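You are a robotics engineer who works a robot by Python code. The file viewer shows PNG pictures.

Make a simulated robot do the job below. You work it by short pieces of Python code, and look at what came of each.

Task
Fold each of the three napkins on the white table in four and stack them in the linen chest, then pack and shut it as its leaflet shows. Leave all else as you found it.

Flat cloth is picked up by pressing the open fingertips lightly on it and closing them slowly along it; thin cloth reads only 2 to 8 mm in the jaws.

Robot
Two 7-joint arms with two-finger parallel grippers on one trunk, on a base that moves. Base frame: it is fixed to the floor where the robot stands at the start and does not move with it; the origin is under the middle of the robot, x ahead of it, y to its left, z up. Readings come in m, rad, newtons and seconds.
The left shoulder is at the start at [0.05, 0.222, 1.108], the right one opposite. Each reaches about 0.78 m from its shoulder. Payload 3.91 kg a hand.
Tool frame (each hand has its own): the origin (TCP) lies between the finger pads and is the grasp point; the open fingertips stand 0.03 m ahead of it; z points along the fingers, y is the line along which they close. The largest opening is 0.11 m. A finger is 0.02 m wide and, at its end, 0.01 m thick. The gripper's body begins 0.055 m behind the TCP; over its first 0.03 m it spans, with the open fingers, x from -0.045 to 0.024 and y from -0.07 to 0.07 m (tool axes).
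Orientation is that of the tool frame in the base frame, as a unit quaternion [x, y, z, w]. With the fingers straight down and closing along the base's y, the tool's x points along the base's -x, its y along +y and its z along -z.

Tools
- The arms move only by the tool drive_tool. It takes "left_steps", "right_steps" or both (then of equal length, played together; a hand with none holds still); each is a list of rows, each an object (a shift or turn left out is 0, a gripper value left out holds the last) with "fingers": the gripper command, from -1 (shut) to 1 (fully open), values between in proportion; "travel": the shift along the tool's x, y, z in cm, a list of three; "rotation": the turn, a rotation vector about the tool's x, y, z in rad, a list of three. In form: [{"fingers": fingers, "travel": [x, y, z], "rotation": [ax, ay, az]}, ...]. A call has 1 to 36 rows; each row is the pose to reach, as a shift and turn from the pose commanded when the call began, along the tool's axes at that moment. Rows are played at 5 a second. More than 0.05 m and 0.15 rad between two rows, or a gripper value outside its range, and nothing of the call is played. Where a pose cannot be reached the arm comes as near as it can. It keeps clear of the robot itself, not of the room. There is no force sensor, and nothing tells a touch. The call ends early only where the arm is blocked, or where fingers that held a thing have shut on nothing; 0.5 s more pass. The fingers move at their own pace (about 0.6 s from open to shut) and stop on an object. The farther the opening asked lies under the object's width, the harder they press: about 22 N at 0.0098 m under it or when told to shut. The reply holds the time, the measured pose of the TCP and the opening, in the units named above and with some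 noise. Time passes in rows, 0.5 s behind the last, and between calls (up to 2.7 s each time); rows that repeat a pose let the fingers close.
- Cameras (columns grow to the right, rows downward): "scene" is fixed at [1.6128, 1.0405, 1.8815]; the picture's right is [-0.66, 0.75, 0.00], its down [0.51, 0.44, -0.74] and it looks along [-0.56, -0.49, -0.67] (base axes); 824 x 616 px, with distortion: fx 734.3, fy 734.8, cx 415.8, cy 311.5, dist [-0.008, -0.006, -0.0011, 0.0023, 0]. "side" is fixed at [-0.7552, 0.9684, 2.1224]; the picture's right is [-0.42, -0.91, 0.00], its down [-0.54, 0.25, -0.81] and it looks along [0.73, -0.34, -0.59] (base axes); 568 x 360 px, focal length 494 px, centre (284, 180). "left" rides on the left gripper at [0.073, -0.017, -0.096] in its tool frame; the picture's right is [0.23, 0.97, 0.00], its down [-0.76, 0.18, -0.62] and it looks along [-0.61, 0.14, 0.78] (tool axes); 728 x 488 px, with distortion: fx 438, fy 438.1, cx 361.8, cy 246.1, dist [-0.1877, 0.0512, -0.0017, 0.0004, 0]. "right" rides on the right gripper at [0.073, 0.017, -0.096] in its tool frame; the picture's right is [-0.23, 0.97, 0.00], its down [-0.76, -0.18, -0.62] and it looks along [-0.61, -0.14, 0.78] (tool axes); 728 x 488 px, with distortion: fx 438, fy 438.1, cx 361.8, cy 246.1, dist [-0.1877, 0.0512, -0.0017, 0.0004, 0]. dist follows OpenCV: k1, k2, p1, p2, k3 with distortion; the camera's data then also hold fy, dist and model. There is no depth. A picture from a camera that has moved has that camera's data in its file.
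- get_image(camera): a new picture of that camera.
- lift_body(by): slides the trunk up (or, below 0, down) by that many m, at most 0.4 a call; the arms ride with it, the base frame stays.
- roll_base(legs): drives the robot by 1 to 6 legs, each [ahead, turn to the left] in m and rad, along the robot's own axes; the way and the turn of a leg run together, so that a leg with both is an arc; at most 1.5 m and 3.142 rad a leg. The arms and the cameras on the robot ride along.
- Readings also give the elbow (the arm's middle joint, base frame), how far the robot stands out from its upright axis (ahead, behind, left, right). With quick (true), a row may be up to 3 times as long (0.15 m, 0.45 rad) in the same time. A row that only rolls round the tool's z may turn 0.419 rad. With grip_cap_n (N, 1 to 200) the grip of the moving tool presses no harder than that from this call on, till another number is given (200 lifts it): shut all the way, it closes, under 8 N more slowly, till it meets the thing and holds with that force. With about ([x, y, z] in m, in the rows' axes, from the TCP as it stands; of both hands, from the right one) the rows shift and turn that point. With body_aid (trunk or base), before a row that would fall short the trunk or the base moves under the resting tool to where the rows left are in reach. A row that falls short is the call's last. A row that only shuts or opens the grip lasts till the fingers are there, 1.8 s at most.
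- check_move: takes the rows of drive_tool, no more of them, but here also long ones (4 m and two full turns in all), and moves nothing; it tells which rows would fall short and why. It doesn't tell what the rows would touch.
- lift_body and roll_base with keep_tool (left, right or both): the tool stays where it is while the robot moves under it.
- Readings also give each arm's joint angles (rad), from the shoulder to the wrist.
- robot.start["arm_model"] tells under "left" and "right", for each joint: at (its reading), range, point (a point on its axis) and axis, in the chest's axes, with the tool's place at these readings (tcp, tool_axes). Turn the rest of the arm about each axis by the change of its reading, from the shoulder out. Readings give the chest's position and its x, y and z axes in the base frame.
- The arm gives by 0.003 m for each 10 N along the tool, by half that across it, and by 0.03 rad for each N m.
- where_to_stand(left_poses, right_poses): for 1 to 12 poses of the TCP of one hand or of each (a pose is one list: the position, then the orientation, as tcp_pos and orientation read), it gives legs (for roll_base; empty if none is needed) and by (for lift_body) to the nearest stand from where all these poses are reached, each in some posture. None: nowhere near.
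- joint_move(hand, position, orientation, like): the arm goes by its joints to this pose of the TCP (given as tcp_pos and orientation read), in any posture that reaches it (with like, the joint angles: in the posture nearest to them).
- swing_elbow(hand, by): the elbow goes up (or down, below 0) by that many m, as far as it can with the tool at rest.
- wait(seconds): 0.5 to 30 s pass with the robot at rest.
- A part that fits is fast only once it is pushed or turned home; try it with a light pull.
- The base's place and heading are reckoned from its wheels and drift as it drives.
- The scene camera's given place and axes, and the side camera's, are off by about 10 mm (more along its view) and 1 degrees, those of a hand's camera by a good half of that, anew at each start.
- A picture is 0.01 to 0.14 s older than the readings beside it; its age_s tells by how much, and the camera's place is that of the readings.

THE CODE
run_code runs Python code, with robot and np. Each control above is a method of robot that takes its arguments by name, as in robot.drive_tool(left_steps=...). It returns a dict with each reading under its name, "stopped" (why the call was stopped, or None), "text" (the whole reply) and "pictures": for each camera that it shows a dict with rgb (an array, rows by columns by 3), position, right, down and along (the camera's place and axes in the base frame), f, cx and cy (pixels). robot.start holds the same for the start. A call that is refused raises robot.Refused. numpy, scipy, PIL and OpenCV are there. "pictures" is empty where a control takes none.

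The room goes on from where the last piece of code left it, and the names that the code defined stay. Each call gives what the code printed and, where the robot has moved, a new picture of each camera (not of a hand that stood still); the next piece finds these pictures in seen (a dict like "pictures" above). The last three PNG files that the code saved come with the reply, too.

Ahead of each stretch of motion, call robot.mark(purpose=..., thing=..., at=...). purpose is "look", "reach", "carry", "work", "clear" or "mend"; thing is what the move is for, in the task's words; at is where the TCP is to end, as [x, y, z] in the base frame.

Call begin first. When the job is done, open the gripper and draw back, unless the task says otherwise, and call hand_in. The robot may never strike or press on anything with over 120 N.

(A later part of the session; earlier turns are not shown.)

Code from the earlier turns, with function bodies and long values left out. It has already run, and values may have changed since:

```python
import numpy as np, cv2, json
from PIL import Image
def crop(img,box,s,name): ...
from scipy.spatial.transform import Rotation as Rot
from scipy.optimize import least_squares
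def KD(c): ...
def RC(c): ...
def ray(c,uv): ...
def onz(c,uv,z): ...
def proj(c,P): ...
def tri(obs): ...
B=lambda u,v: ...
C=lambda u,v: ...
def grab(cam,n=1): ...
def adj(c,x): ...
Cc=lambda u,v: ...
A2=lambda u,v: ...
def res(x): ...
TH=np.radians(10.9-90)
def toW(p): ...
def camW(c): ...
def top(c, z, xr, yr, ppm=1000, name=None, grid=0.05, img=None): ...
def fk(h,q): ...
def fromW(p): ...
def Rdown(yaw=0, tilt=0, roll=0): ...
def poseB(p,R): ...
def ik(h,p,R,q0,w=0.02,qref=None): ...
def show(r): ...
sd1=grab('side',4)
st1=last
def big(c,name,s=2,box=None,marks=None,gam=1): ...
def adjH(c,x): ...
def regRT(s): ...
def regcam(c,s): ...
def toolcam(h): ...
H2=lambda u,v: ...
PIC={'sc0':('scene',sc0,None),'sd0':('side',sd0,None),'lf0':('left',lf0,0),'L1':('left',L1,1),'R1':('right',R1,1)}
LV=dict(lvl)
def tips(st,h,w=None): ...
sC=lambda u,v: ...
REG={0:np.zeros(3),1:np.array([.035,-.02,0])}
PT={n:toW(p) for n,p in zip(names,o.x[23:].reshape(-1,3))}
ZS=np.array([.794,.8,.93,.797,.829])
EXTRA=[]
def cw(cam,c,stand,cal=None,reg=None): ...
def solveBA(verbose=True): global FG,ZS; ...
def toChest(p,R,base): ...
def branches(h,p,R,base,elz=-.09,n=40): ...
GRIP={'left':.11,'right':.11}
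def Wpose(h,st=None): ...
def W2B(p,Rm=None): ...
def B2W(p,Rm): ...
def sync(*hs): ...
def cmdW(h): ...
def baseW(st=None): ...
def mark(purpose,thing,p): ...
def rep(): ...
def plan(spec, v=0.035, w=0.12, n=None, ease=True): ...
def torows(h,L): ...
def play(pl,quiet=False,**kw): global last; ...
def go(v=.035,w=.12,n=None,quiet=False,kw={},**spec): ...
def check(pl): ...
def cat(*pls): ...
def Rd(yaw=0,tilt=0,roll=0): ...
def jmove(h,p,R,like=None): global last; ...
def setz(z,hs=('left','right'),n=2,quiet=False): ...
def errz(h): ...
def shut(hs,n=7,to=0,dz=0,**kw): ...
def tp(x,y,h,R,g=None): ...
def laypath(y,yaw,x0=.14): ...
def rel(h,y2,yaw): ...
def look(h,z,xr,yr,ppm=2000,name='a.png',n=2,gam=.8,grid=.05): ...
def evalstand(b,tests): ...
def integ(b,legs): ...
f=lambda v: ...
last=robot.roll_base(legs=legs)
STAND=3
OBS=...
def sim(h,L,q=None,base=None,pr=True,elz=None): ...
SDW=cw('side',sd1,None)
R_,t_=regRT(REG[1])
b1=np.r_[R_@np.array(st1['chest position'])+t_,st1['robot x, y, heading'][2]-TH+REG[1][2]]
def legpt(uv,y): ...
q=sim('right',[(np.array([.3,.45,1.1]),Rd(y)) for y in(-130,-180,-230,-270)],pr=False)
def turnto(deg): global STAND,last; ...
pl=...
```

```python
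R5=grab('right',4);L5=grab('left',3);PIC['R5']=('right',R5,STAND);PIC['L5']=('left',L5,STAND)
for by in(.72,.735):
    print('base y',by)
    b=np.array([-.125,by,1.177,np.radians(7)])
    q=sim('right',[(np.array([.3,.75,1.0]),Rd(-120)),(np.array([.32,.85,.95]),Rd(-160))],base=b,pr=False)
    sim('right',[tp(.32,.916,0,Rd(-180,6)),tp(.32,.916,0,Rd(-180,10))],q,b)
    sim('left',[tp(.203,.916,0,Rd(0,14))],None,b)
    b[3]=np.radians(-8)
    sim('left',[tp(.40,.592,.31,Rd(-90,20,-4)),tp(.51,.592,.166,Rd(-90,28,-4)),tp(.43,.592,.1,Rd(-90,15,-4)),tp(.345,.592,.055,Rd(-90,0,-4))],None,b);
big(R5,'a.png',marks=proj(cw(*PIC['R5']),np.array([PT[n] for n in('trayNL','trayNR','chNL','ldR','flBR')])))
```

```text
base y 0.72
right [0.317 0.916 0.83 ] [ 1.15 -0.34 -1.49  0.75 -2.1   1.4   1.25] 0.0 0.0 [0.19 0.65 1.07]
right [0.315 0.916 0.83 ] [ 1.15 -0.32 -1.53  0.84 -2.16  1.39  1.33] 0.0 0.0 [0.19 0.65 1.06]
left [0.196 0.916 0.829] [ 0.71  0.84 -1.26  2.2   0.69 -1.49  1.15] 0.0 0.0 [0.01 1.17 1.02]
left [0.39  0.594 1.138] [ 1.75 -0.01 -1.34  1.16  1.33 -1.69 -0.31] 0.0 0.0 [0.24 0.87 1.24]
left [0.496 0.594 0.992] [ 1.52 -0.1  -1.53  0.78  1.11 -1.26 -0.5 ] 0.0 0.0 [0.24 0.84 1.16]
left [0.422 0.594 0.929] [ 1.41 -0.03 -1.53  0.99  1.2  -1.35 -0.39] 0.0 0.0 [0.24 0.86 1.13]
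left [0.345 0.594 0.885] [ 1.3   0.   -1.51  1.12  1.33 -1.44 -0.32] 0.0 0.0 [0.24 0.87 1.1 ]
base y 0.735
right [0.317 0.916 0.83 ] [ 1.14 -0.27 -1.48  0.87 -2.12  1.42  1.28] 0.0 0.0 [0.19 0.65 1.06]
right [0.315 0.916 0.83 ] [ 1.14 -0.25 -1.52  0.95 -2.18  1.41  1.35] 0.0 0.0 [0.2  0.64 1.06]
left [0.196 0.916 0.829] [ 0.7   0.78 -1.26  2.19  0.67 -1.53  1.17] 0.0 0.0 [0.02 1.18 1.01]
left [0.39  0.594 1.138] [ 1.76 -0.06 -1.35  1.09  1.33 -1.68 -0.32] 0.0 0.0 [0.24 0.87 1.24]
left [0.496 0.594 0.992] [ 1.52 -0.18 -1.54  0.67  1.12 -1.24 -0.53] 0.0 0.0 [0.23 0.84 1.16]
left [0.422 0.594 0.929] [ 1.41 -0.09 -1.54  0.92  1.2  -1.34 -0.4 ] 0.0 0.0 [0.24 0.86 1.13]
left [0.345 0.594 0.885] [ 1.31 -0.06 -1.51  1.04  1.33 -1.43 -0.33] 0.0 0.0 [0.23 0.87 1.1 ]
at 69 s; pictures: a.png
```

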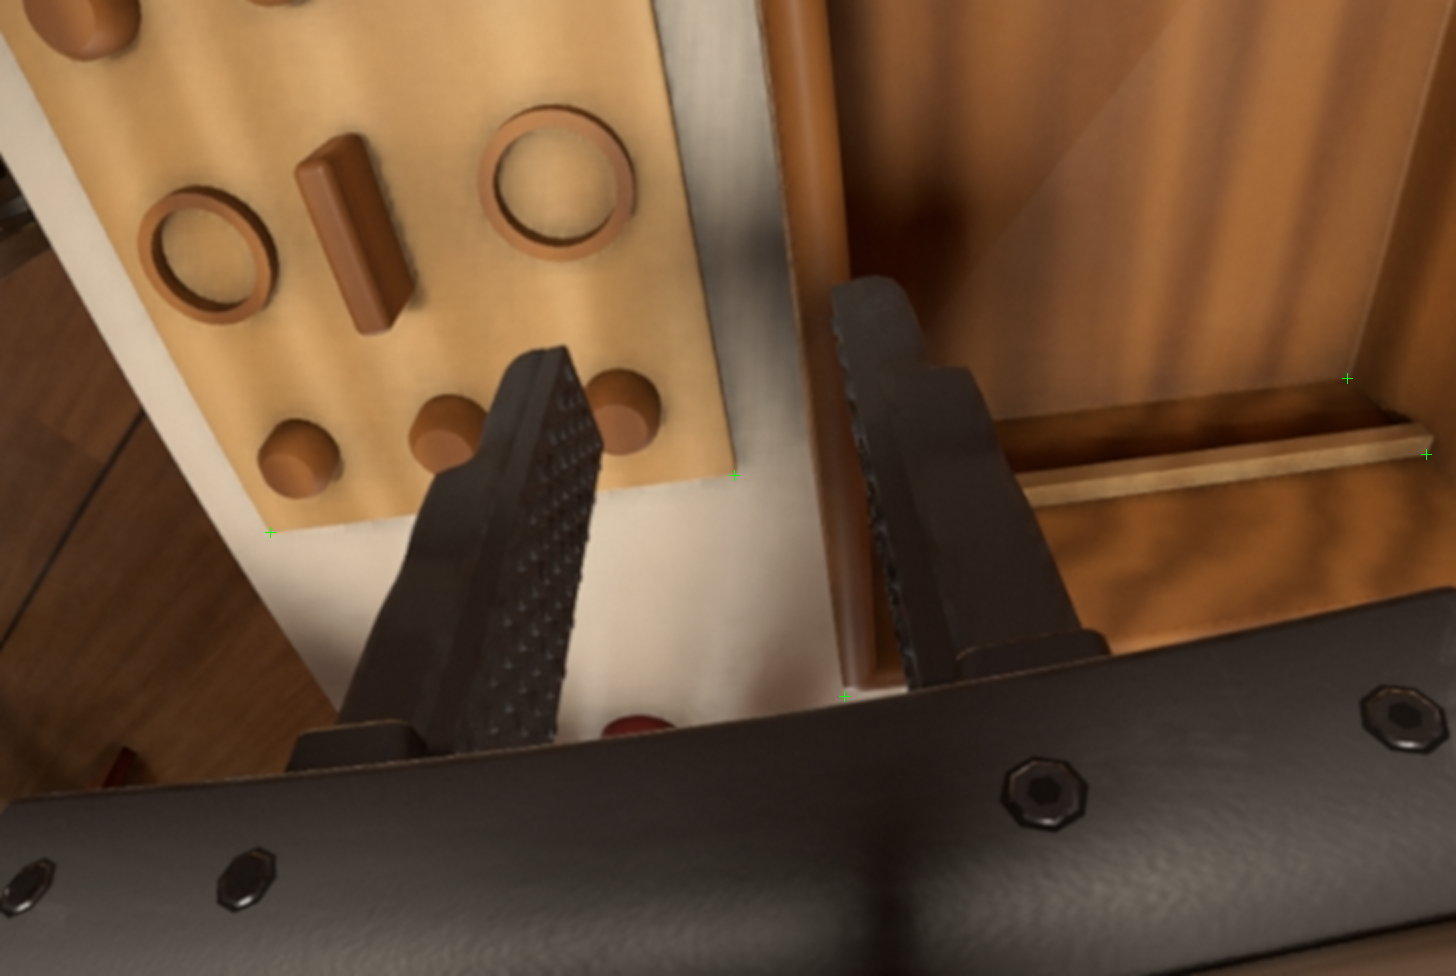

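```python
OBS+=[('R5','trayNL',H2(271,533),.8),('R5','trayNR',H2(736,473),.8),('R5','flBR',H2(1348,378),1),('R5','chNL',H2(842,690),2.5),('L5','trayFL',(68.5,225.5),1),('L5','trayFR',(298,280),1),('L5','chFLb',(341,268.5),1)]
b0=baseW()[[0,1,3]];goal=np.array([-.125,.735,np.radians(8)])
f=lambda v:[[v[0],-.45],[0,v[1]],[v[2],-.3]]
v=least_squares(lambda v:integ(b0,f(v))-goal,[-.15,.7,.15]).x;legs=[[float(a),float(b)] for a,b in f(v)];print(legs)
mark('reach','purple napkin',(.32,.916,.84))
last=robot.roll_base(legs=legs);REG[STAND+1]=REG[STAND].copy();STAND+=1;sync();rep()
L6=grab('left',3);R6=grab('right',3);PIC['L6']=('left',L6,STAND);PIC['R6']=('right',R6,STAND)
def chk(p,name,s=2,gam=.8):
    c=cw(*PIC[p]);ns=[n for n in PT];uv=proj(c,np.array([PT[n] for n in ns]));q=(np.array([PT[n] for n in ns])-c['position'])@RC(c).T
    ok=[i for i in range(len(ns)) if q[i,2]>0 and np.hypot(*q[i,:2])/q[i,2]<1.3 and 0<uv[i,0]<728 and 0<uv[i,1]<390]
    print(p,{ns[i]:tuple(((uv[i]+.5)*2-.5).round().astype(int).tolist()) for i in ok});big(c,name,s,marks=uv[ok],gam=gam)
chk('L6','a.png');chk('R6','b.png')
```

```text
[[-0.14027302079111242, -0.45], [0.0, 0.7468692649721416], [0.14157963190668357, -0.3]]
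left p [0.244  0.9284 1.0199] err mm [0. 0. 0.] rot [0. 0. 0.] open 0.04 q [ 1.43  0.71 -1.3   1.98  1.55 -1.78 -0.38] el [0.1  1.17 1.15]
right p [0.2681 0.5898 1.0199] err mm [0. 0. 0.] rot [0. 0. 0.] open 0.0396 q [ 1.34  0.91 -1.19  2.1  -1.59  1.82 -0.34] el [0.17 0.33 1.14]
base [-0.1275  0.7344  1.1773  0.1338] stopped None {}
L6 {'trayFL': (157, 532), 'trayFR': (589, 633), 'purNL': (169, 393), 'chFLb': (666, 607), 'purNR': (886, 558), 'chFRb': (1084, 691), 'sA': (463, 460), 'sB': (478, 464), 'sC': (803, 551)}
R6 {'trayNL': (328, 604), 'trayFL': (28, 50), 'trayNR': (767, 555), 'chNL': (876, 777), 'chNLb': (836, 531), 'flBR': (1338, 460), 'knob': (1166, 764), 'ldR': (1409, 539)}
at 74 s; pictures: scene, right, left, side, a.png, b.png
```

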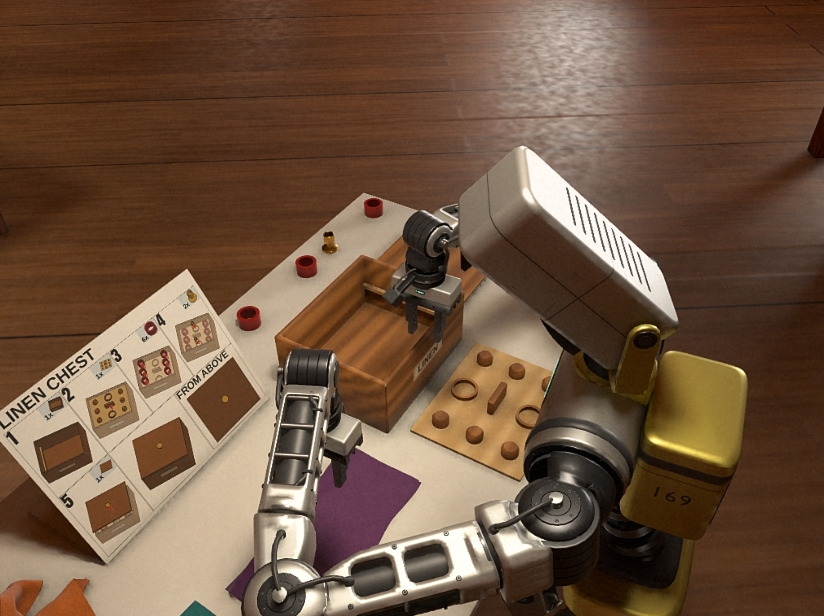

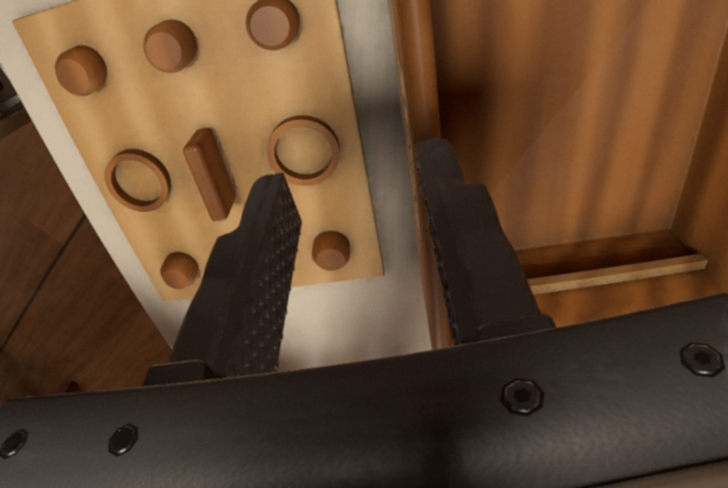

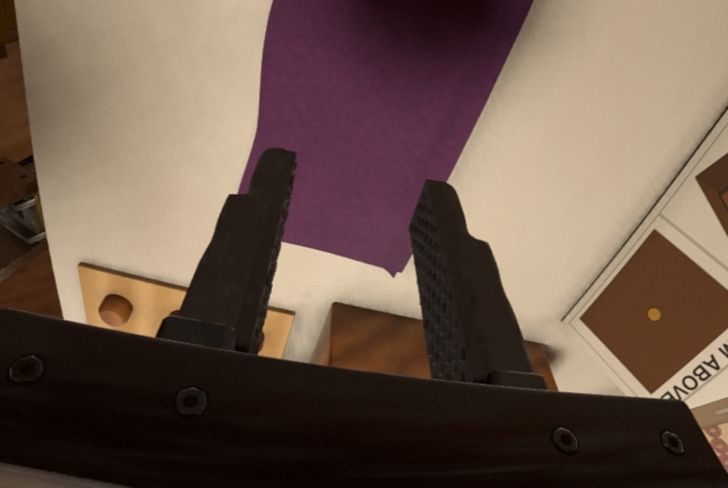

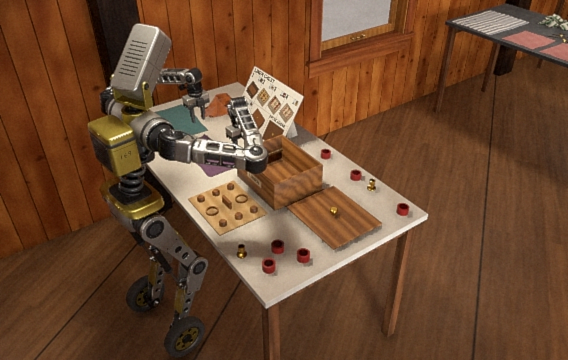

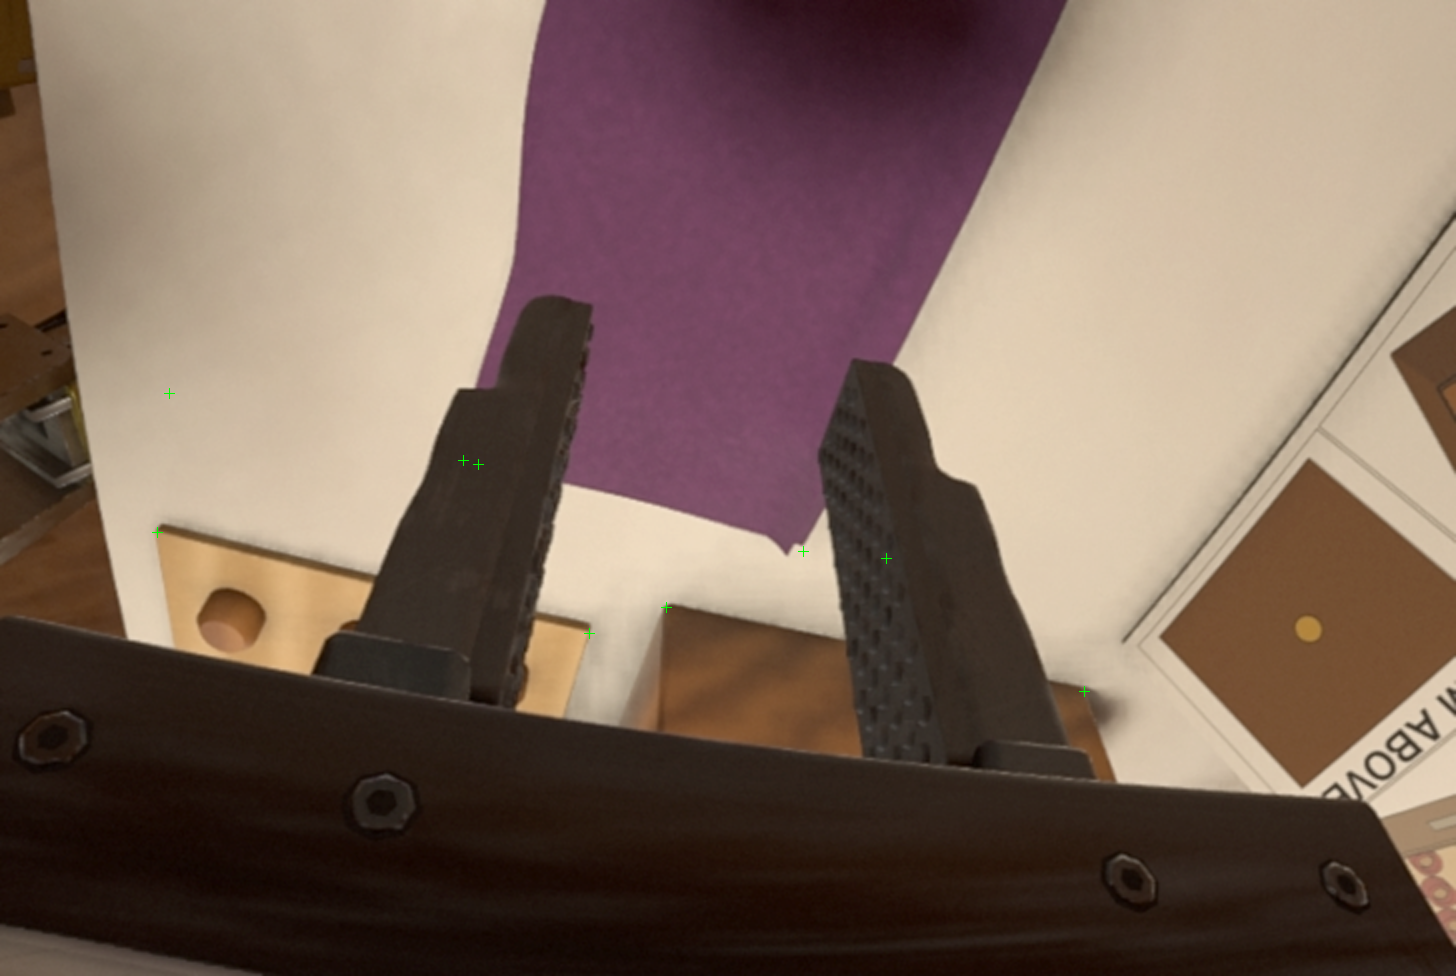

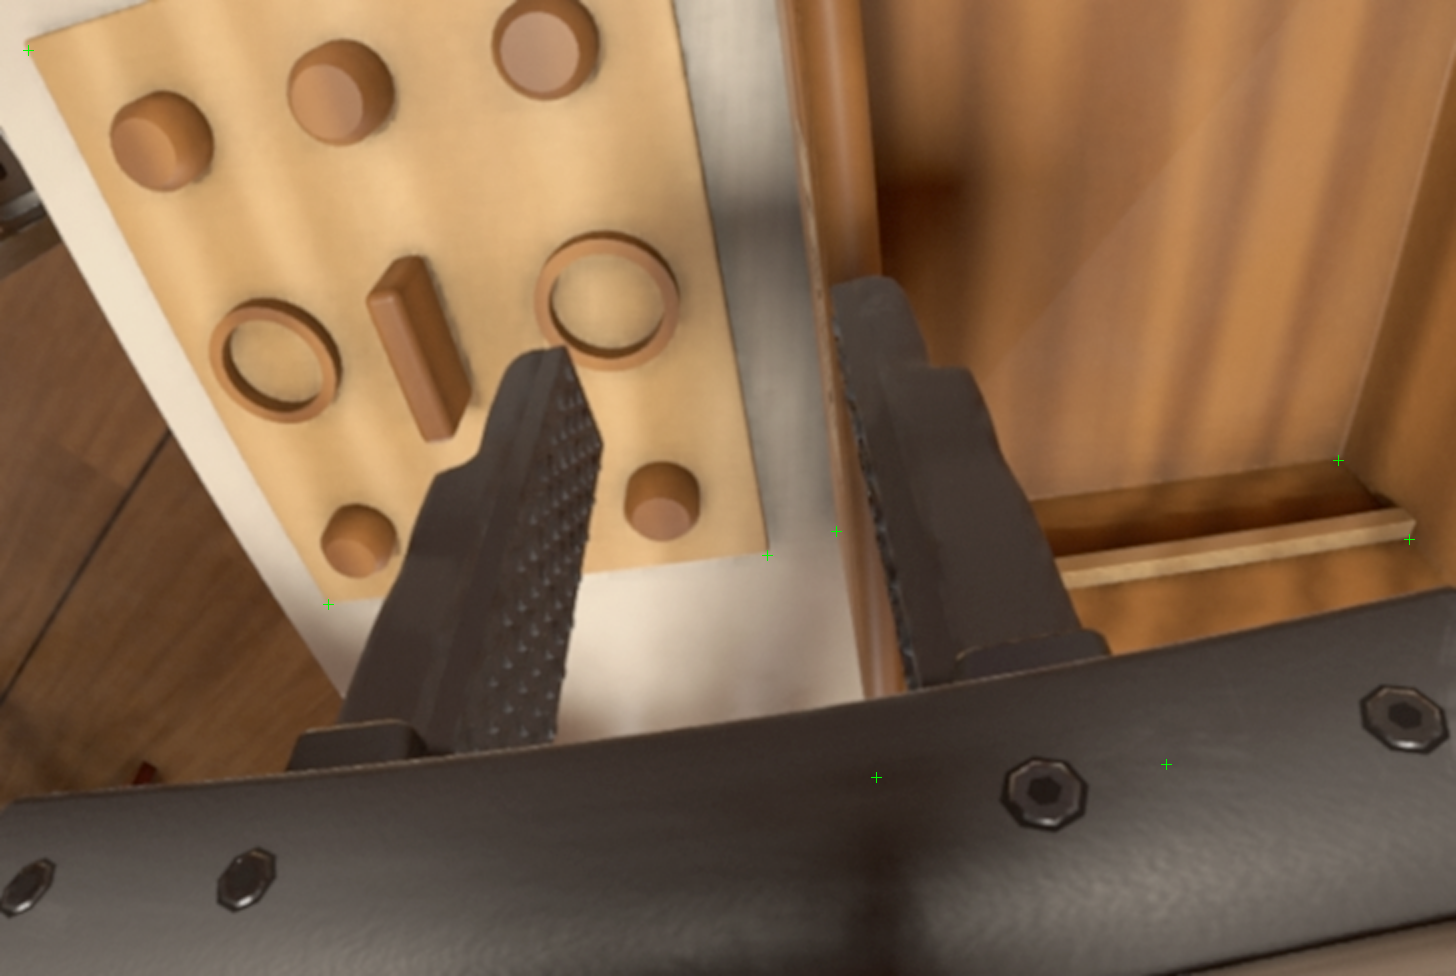

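```python
OBS+=[('L6','trayFL',H2(158,529),.8),('L6','trayFR',H2(591,629),.8),('L6','chFLb',H2(668,603),1),('L6','sC',H2(803,546),1),('R6','trayNL',H2(328,601),.8),('R6','trayFL',H2(26,42),.8),('R6','trayNR',H2(768,551),.8),('R6','flBR',H2(1341,458),1)]
solveBA(False);print(REG,ZS)
pl=plan(dict(right=[((.32,.80,1.0),Rd(-140),.055),((.322,.905,.92),Rd(-180,3),.055),tp(.32,.916,.03,Rd(-180,4)),tp(.32,.916,.003,Rd(-180,4))],
             left=[((.185,.94,.98),Rd(-30,4),.055),((.185,.918,.91),Rd(0,10),.055),tp(.203,.916,.03,Rd(0,10)),tp(.203,.916,.004,Rd(0,10))]),v=[.035,.03,.025,.012]);check(pl)
```

```text
{0: array([0., 0., 0.]), 1: array([ 0.0323, -0.0227, -0.0049]), 2: array([ 0.032 , -0.0217, -0.0066]), 3: array([ 0.0356, -0.0188, -0.0117]), 4: array([ 0.0355, -0.0193, -0.0134]), 5: array([ 0.0354, -0.0211, -0.0134])} [0.7987 0.8029 0.9325 0.801  0.831 ]
20 every row is in reach
at 74 s; pictures: scene, side
```

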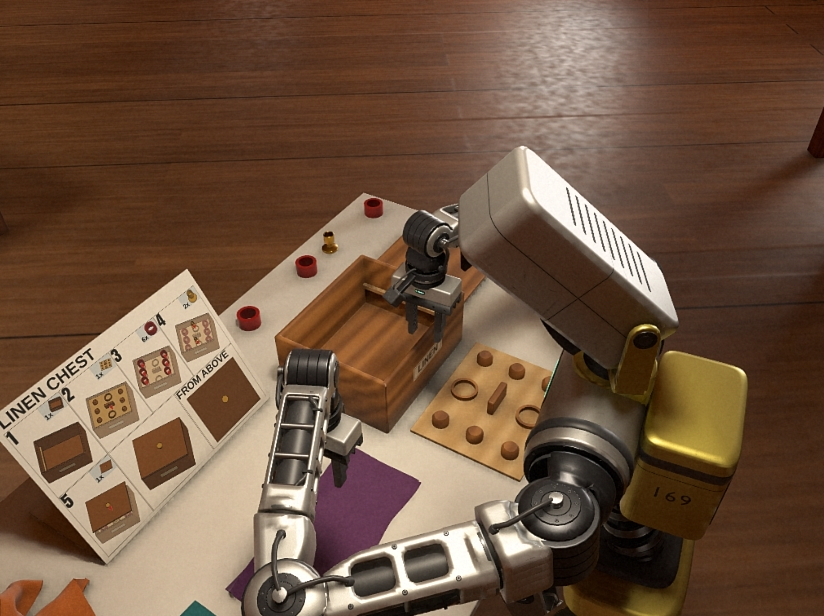

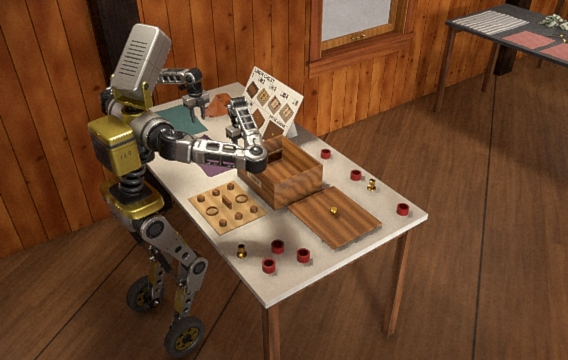

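```python
from scipy.spatial import cKDTree
def boxpts(lo,hi,s=.008):
    g=np.meshgrid(*[np.linspace(a,b,max(2,int((b-a)/s)+1)) for a,b in zip(lo,hi)],indexing='ij');P=np.stack(g,-1).reshape(-1,3)
    return P[((np.abs(P-lo)<1e-9)|(np.abs(P-hi)<1e-9)).any(1)]
def handpts(h,g):
    cy=-.017 if h=='left' else .017
    cyl=np.array([[.048*np.cos(a),.048*np.sin(a),z] for a in np.linspace(0,6.28,24) for z in np.linspace(-.235,-.11,12)])
    return np.vstack([boxpts([-.045,-.07,-.11],[.027,.07,-.055]),boxpts([.056,cy-.024,-.13],[.102,cy+.024,-.078]),cyl,
      boxpts([-.01,g/2,-.005],[.01,g/2+.01,.03],.005),boxpts([-.01,-g/2-.01,-.005],[.01,-g/2,.03],.005),boxpts([-.012,g/2,-.055],[.012,g/2+.016,-.005]),boxpts([-.012,-g/2-.016,-.055],[.012,-g/2,-.005])])
CH=dict(x0=.292,x1=.542,y0=.385,y1=.683,w=.008,z=.933)
def dbox(P,lo,hi):
    d=np.maximum(np.array(lo)-P,P-np.array(hi));return (np.linalg.norm(np.maximum(d,0),axis=1)+np.minimum(d.max(1),0)).min()
def dchest(P):
    c=CH;x0,x1,y0,y1,w,z=[c[k] for k in('x0','x1','y0','y1','w','z')]
    return min(dbox(P,[x0,y0,.7],[x0+w,y1,z]),dbox(P,[x1-w,y0,.7],[x1,y1,z]),dbox(P,[x0,y0,.7],[x1,y0+w,z]),dbox(P,[x0,y1-w,.7],[x1,y1,z]))
def dleaf(P):
    n=np.array([-.885,0,.466]);d=(P-[.545,0,.8])@n   # in front of the leaflet's face
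    dy=np.maximum(.72-P[:,1],P[:,1]-1.145);return np.maximum(np.maximum(d,dy),P[:,2]-1.066).min()
def clear(pl):
    N=len(next(iter(pl.values())));o={'hh':[],'ch':[],'leaf':[],'zmin':[]}
    for i in range(N):
        P={}
        for h in('left','right'):
            p,R,g=pl[h][i] if h in pl else (*cmdW(h),GRIP[h]);P[h]=handpts(h,g)@R.T+p
        o['hh'].append(cKDTree(P['left']).query(P['right'])[0].min());A=np.vstack([P[h] for h in pl]);o['ch'].append(dchest(A));o['leaf'].append(dleaf(A));o['zmin'].append(A[:,2].min())
    print({k:(round(float(min(v)),4),int(np.argmin(v))) for k,v in o.items()})
clear(pl)
mark('reach','purple napkin',(.32,.916,.832))
play(pl)
```

```text
{'hh': (0.0338, 11), 'ch': (0.0508, 4), 'leaf': (0.1707, 19), 'zmin': (0.8023, 19)}
left p [0.1982 0.9161 0.8334] err mm [ 0.4  0.1 -0.1] rot [ 0.001  0.002 -0.002] open 0.0536 q [ 0.98  0.78 -1.51  2.13  0.86 -1.44  1.24] el [0.05 1.18 1.05]
right p [0.3185 0.9163 0.8332] err mm [0.6 0.3 0.3] rot [ 0.005  0.007 -0.001] open 0.0536 q [ 1.22 -0.28 -1.6   0.81 -1.92  1.37  1.26] el [0.2  0.65 1.08]
base [-0.1275  0.7327  1.1776  0.1332] stopped None {"left joints allow a turn about the tool's z of": [4.712, -2.793], "right joints allow a turn about the tool's z of": [1.745, -4.189]}
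at 78 s; pictures: scene, right, left, side
```

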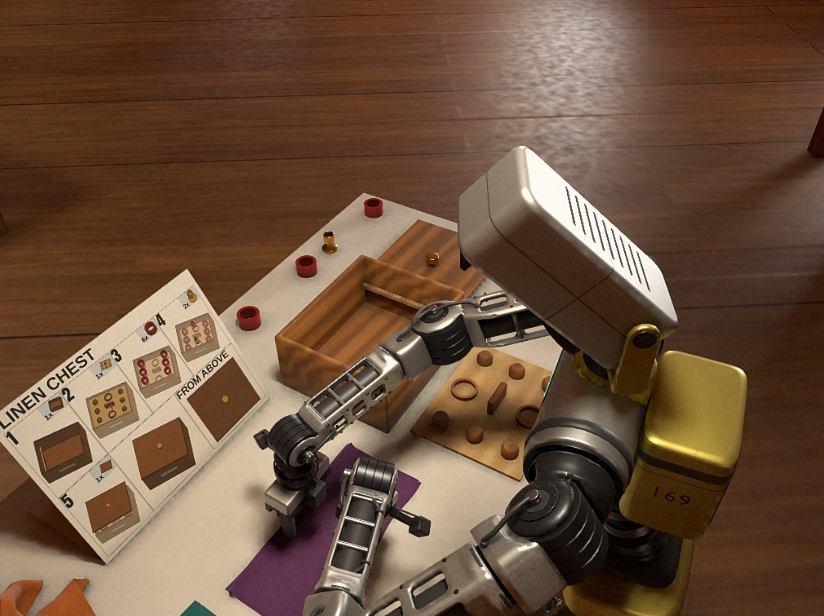

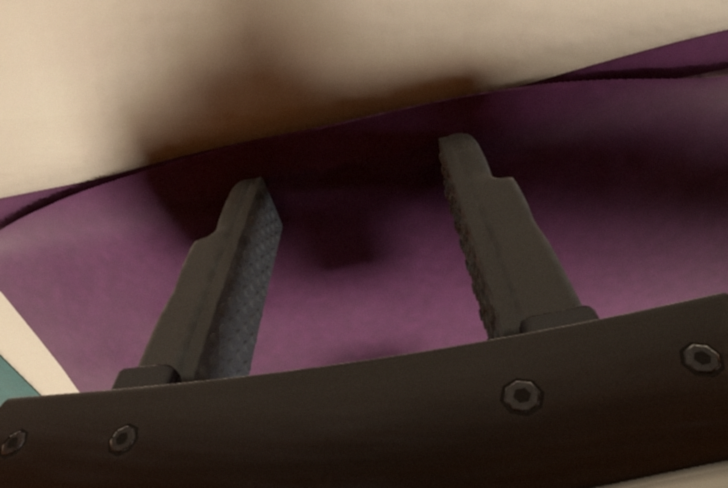

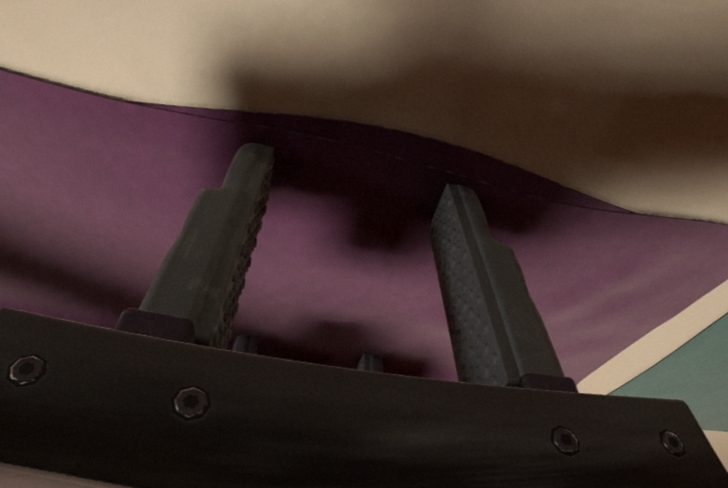

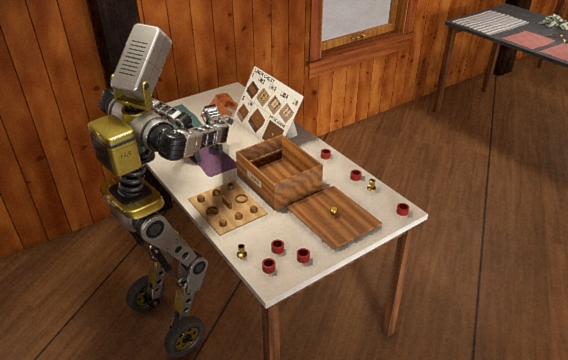

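```python
go(n=1,left=[tp(.207,.916,.0005,Rd(0,10))],right=[tp(.32,.916,0.0,Rd(-180,4))])
def shut(hs,n=7,to=0,d=(0,0,0),**kw):
    pl={}
    for h in hs:
        p,R=cmdW(h);pl[h]=[(p+np.array(d)*(i+1)/n,R,GRIP[h]+(to-GRIP[h])*(i+1)/n) for i in range(n)]
    play(pl,**kw)
t0=last['clock']
mark('work','purple napkin',(.312,.916,.831))
shut(['left','right'],6,d=(-.008,0,.0005));print(last['clock']-t0)
```

```text
left p [0.2014 0.9155 0.8329] err mm [-0.4 -0.5  2.9] rot [ 0.001  0.002 -0.002] open 0.0536 q [ 0.98  0.78 -1.51  2.12  0.87 -1.43  1.23] el [0.05 1.18 1.05]
right p [0.3184 0.9162 0.8321] err mm [0.5 0.2 2.2] rot [ 0.002  0.004 -0.001] open 0.0536 q [ 1.22 -0.28 -1.6   0.8  -1.92  1.36  1.26] el [0.2  0.65 1.08]
base [-0.1282  0.7325  1.1778  0.1332] stopped None {"left joints allow a turn about the tool's z of": [4.712, -2.793], "right joints allow a turn about the tool's z of": [1.745, -4.189]}
left p [0.195  0.9162 0.833 ] err mm [1.2 0.2 2.5] rot [ 0.    -0.009 -0.003] open 0.0096 q [ 0.97  0.79 -1.51  2.15  0.84 -1.43  1.25] el [0.05 1.18 1.05]
right p [0.3107 0.9163 0.8322] err mm [0.8 0.3 1.8] rot [ 0.003 -0.     0.001] open 0.0037 q [ 1.22 -0.26 -1.61  0.86 -1.94  1.37  1.3 ] el [0.2  0.65 1.08]
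base [-0.1278  0.7326  1.1776  0.1332] stopped None {"left joints allow a turn about the tool's z of": [4.712, -2.793], "right joints allow a turn about the tool's z of": [1.745, -4.189]}
1.8000000000000114
at 81 s; pictures: scene, right, left, side
```

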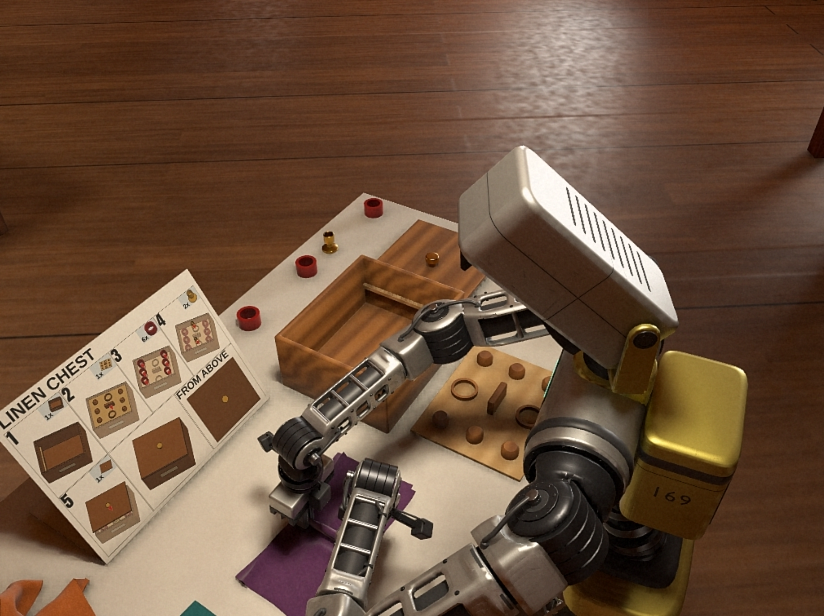

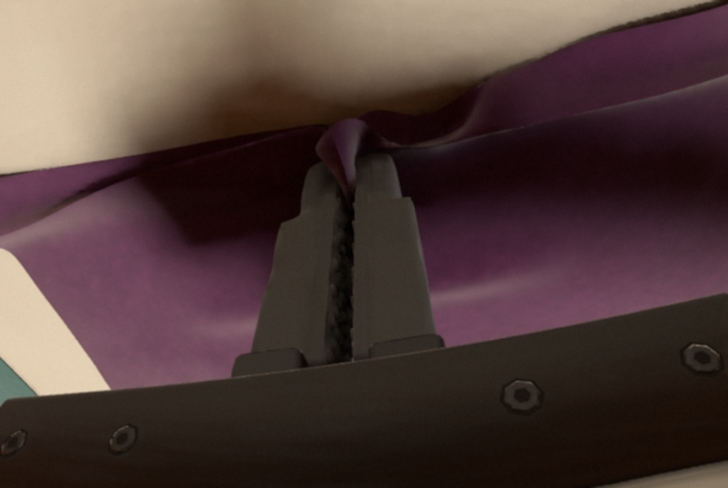

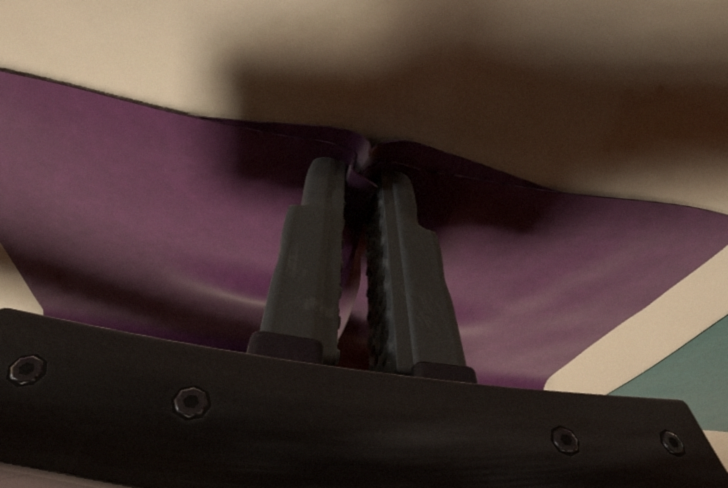

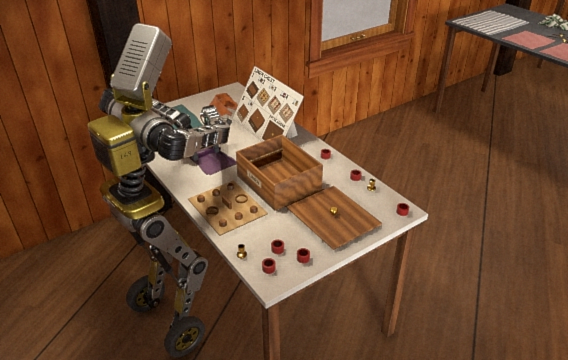

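```python
a=grab('left',3);b=grab('right',3)
big(a,'a.png',5,(240,90,500,300),gam=.5);big(b,'b.png',5,(230,60,490,260),gam=.5)
def up(hs,dz,d=(0,0),**kw): go(**kw,**{h:[(cmdW(h)[0]+[d[0],d[1],dz],)] for h in hs})
mark('work','purple napkin',(.312,.916,.87))
pl={h:[(cmdW(h)[0]+[0,0,z],cmdW(h)[1],0) for z in(.002,.004,.008,.018,.03,.04)] for h in('left','right')};play(pl)
```

```text
left p [0.1931 0.9164 0.8713] err mm [-0.7  0.4  0.8] rot [ 0.    -0.006 -0.003] open 0.0092 q [ 1.03  0.81 -1.45  2.22  0.94 -1.52  1.26] el [0.05 1.19 1.07]
right p [0.3103 0.916  0.8718] err mm [ 0.4 -0.   1.4] rot [ 0.006 -0.     0.001] open 0.0037 q [ 1.29 -0.23 -1.57  0.96 -1.9   1.44  1.34] el [0.21 0.64 1.1 ]
base [-0.1276  0.7327  1.1776  0.1332] stopped None {"left joints allow a turn about the tool's z of": [4.712, -2.269], "right joints allow a turn about the tool's z of": [1.745, -4.363]}
at 83 s; pictures: scene, right, left, side, a.png, b.png
```

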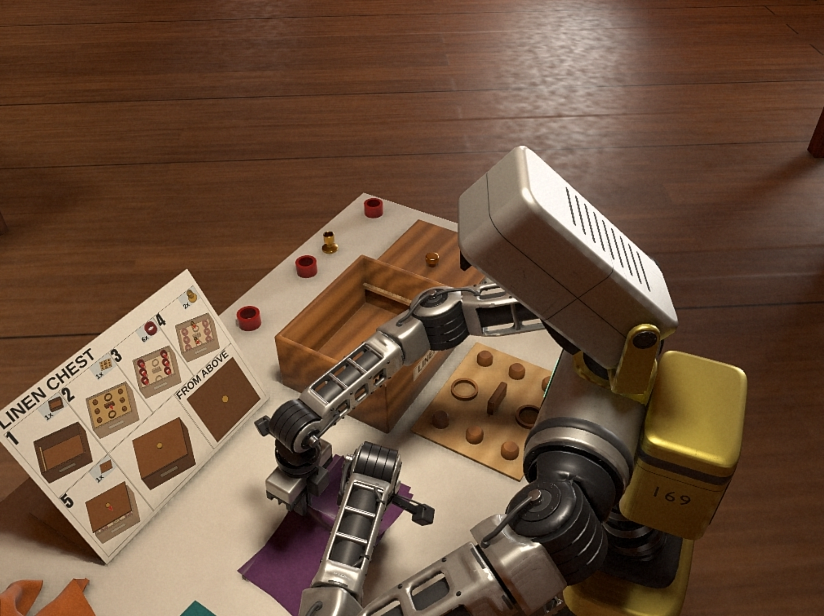

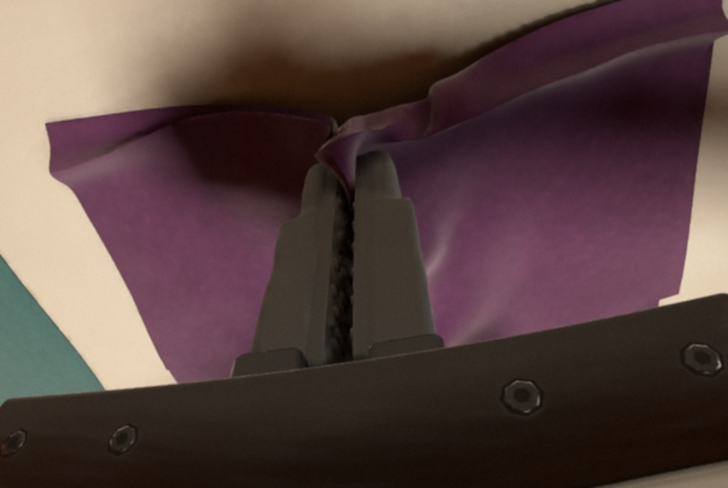

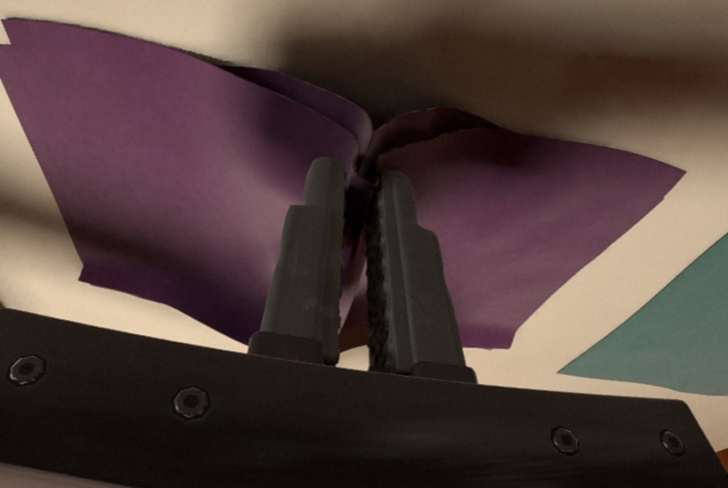

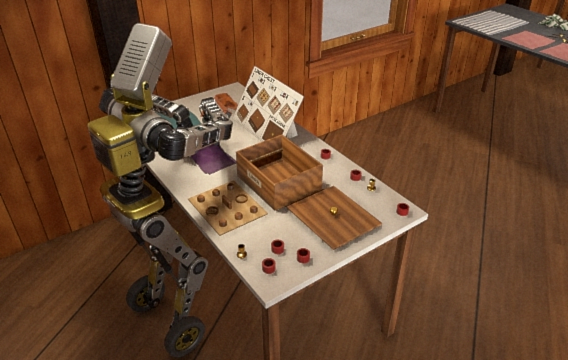

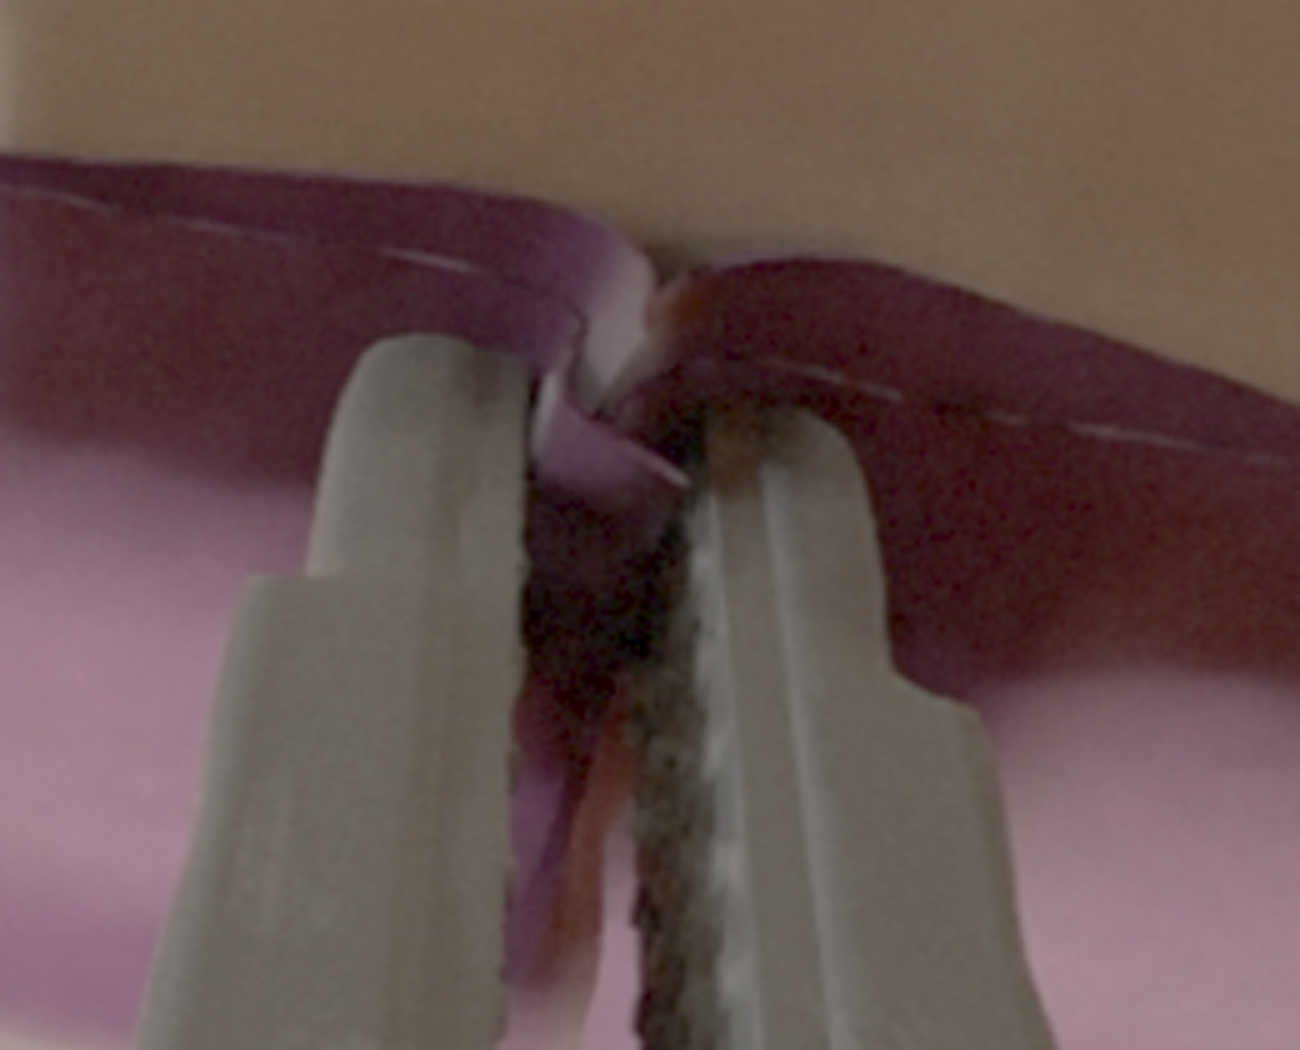

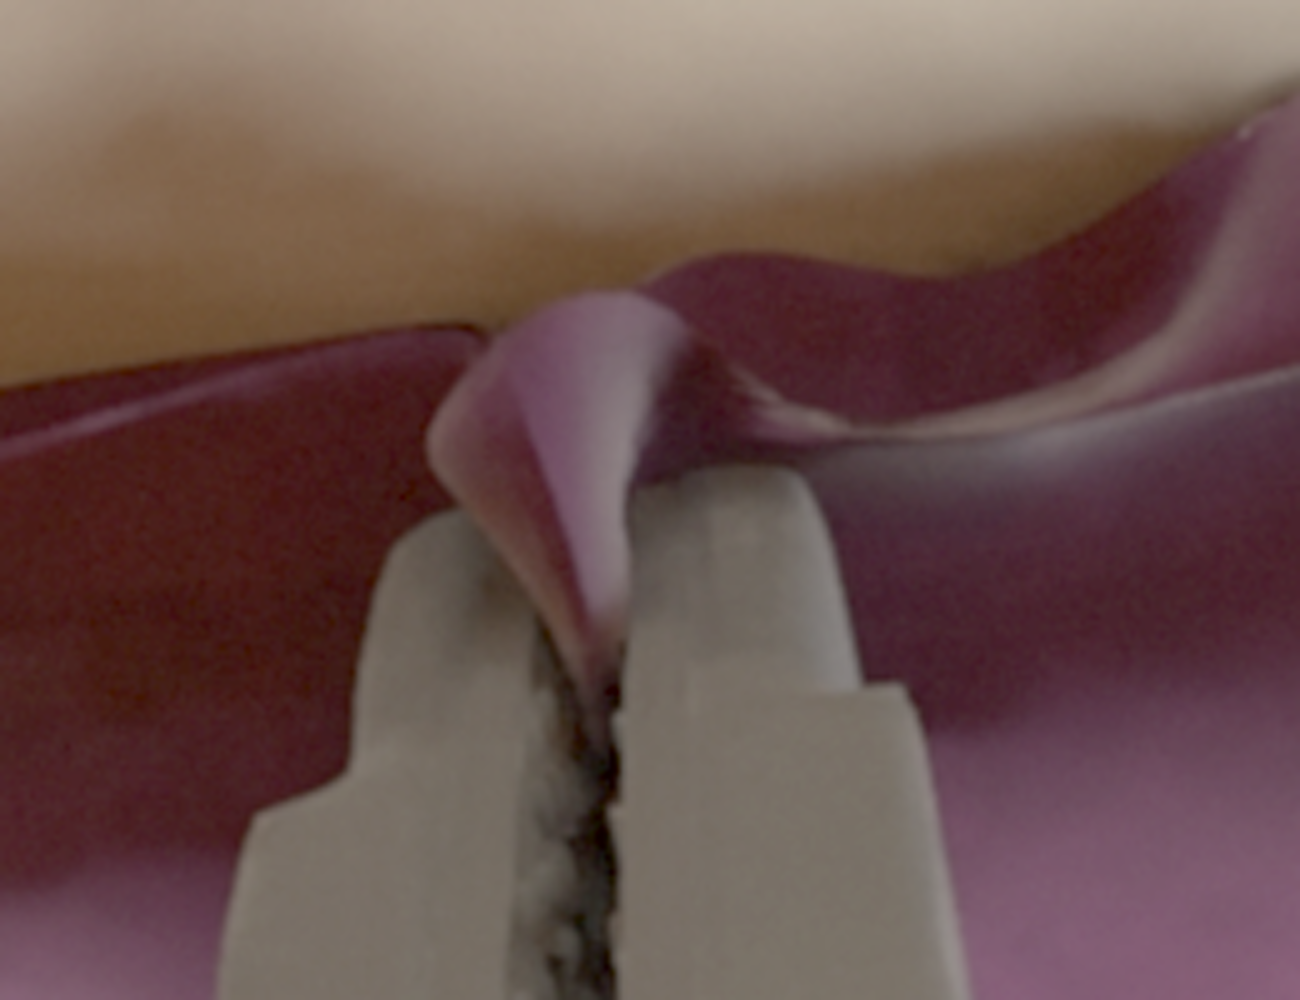

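```python
PD=.113
def pair(x,y,h,psi,tilt=0,vl=4,vr=-4,d=None,g=0):
    d=d or PD;Rz=Rot.from_euler('z',np.radians(psi)).as_matrix();Rt=Rot.from_euler('y',-np.radians(tilt)).as_matrix();u=Rz@[1,0,0]
    return {'left':tp(x-u[0]*d/2,y-u[1]*d/2,h,Rt@Rz@Rd(0,vl),g),'right':tp(x+u[0]*d/2,y+u[1]*d/2,h,Rt@Rz@Rd(-180,vr),g)}
def pairs_(L): return {h:[l[h] for l in L] for h in('left','right')}
pl=plan(pairs_([pair(.252,.91,.10,-4,0,10,4),pair(.25,.885,.18,-22,0,8,0),pair(.26,.84,.26,-50,4,5,-3),pair(.28,.78,.325,-74,8)]),v=.03,w=.09);check(pl);clear(pl)
mark('carry','purple napkin',pl['right'][-1][0]);play(pl)
```

```text
17 every row is in reach
{'hh': (0.0319, 2), 'ch': (0.1596, 9), 'leaf': (0.2033, 0), 'zmin': (0.8547, 0)}
left p [0.2593 0.8364 1.1552] err mm [-0.4  0.1  0.6] rot [-0.001 -0.004 -0.002] open 0.0085 q [ 1.81  0.46 -1.29  1.82  1.75 -1.77 -0.02] el [0.14 1.11 1.25]
right p [0.2918 0.7236 1.1549] err mm [-0.2 -0.   0.2] rot [-0.002  0.001 -0.002] open 0.0026 q [ 1.92  0.48 -1.45  1.75 -1.31  1.7   2.73] el [0.22 0.43 1.27]
base [-0.1275  0.7328  1.1775  0.1332] stopped None {"left joints allow a turn about the tool's z of": [2.967, -3.665], "right joints allow a turn about the tool's z of": [0.349, -5.76]}
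at 86 s; pictures: scene, right, left, side
```

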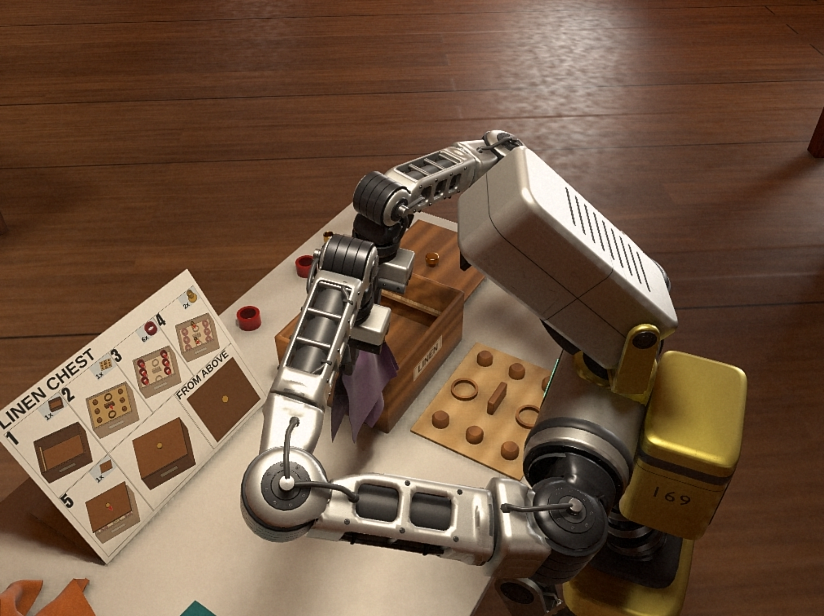

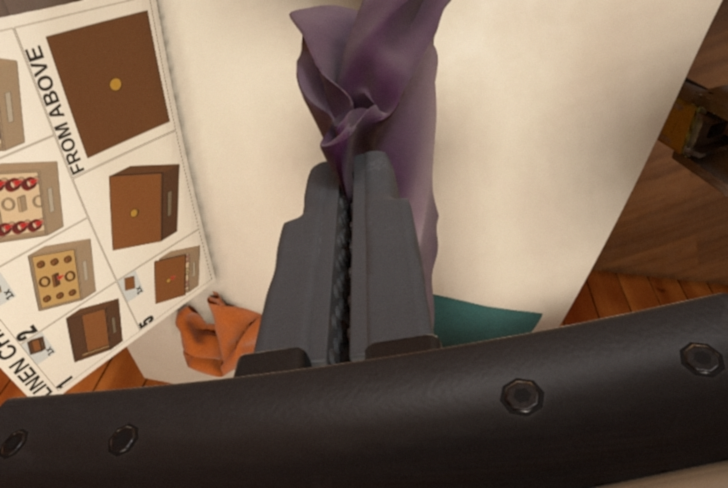

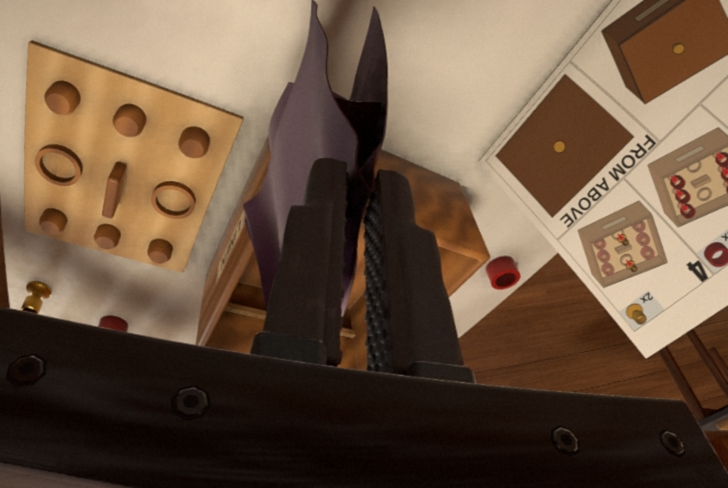

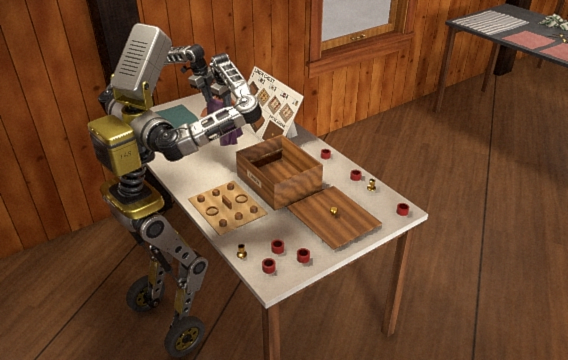

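```python
a=grab('left',3);b=grab('right',3);c=grab('scene',4);d=grab('side',4);RO=cw('right',b,STAND);
def side_by(ims,name):
    H=max(i.shape[0] for i in ims);Image.fromarray(np.hstack([np.pad(i,((0,H-i.shape[0]),(0,4),(0,0))) for i in ims])).save(name)
side_by([big(a,None,3,(220,0,460,340),gam=.6),big(b,None,3,(260,0,480,340),gam=.7)],'a.png')
side_by([big(c,None,6,(305,300,425,460),gam=.6),big(d,None,9,(190,70,270,165),gam=.6)],'b.png')
big(b,'c.png',8,(160,270,290,390))
```

```text
at 87 s; pictures: a.png, b.png, c.png
```

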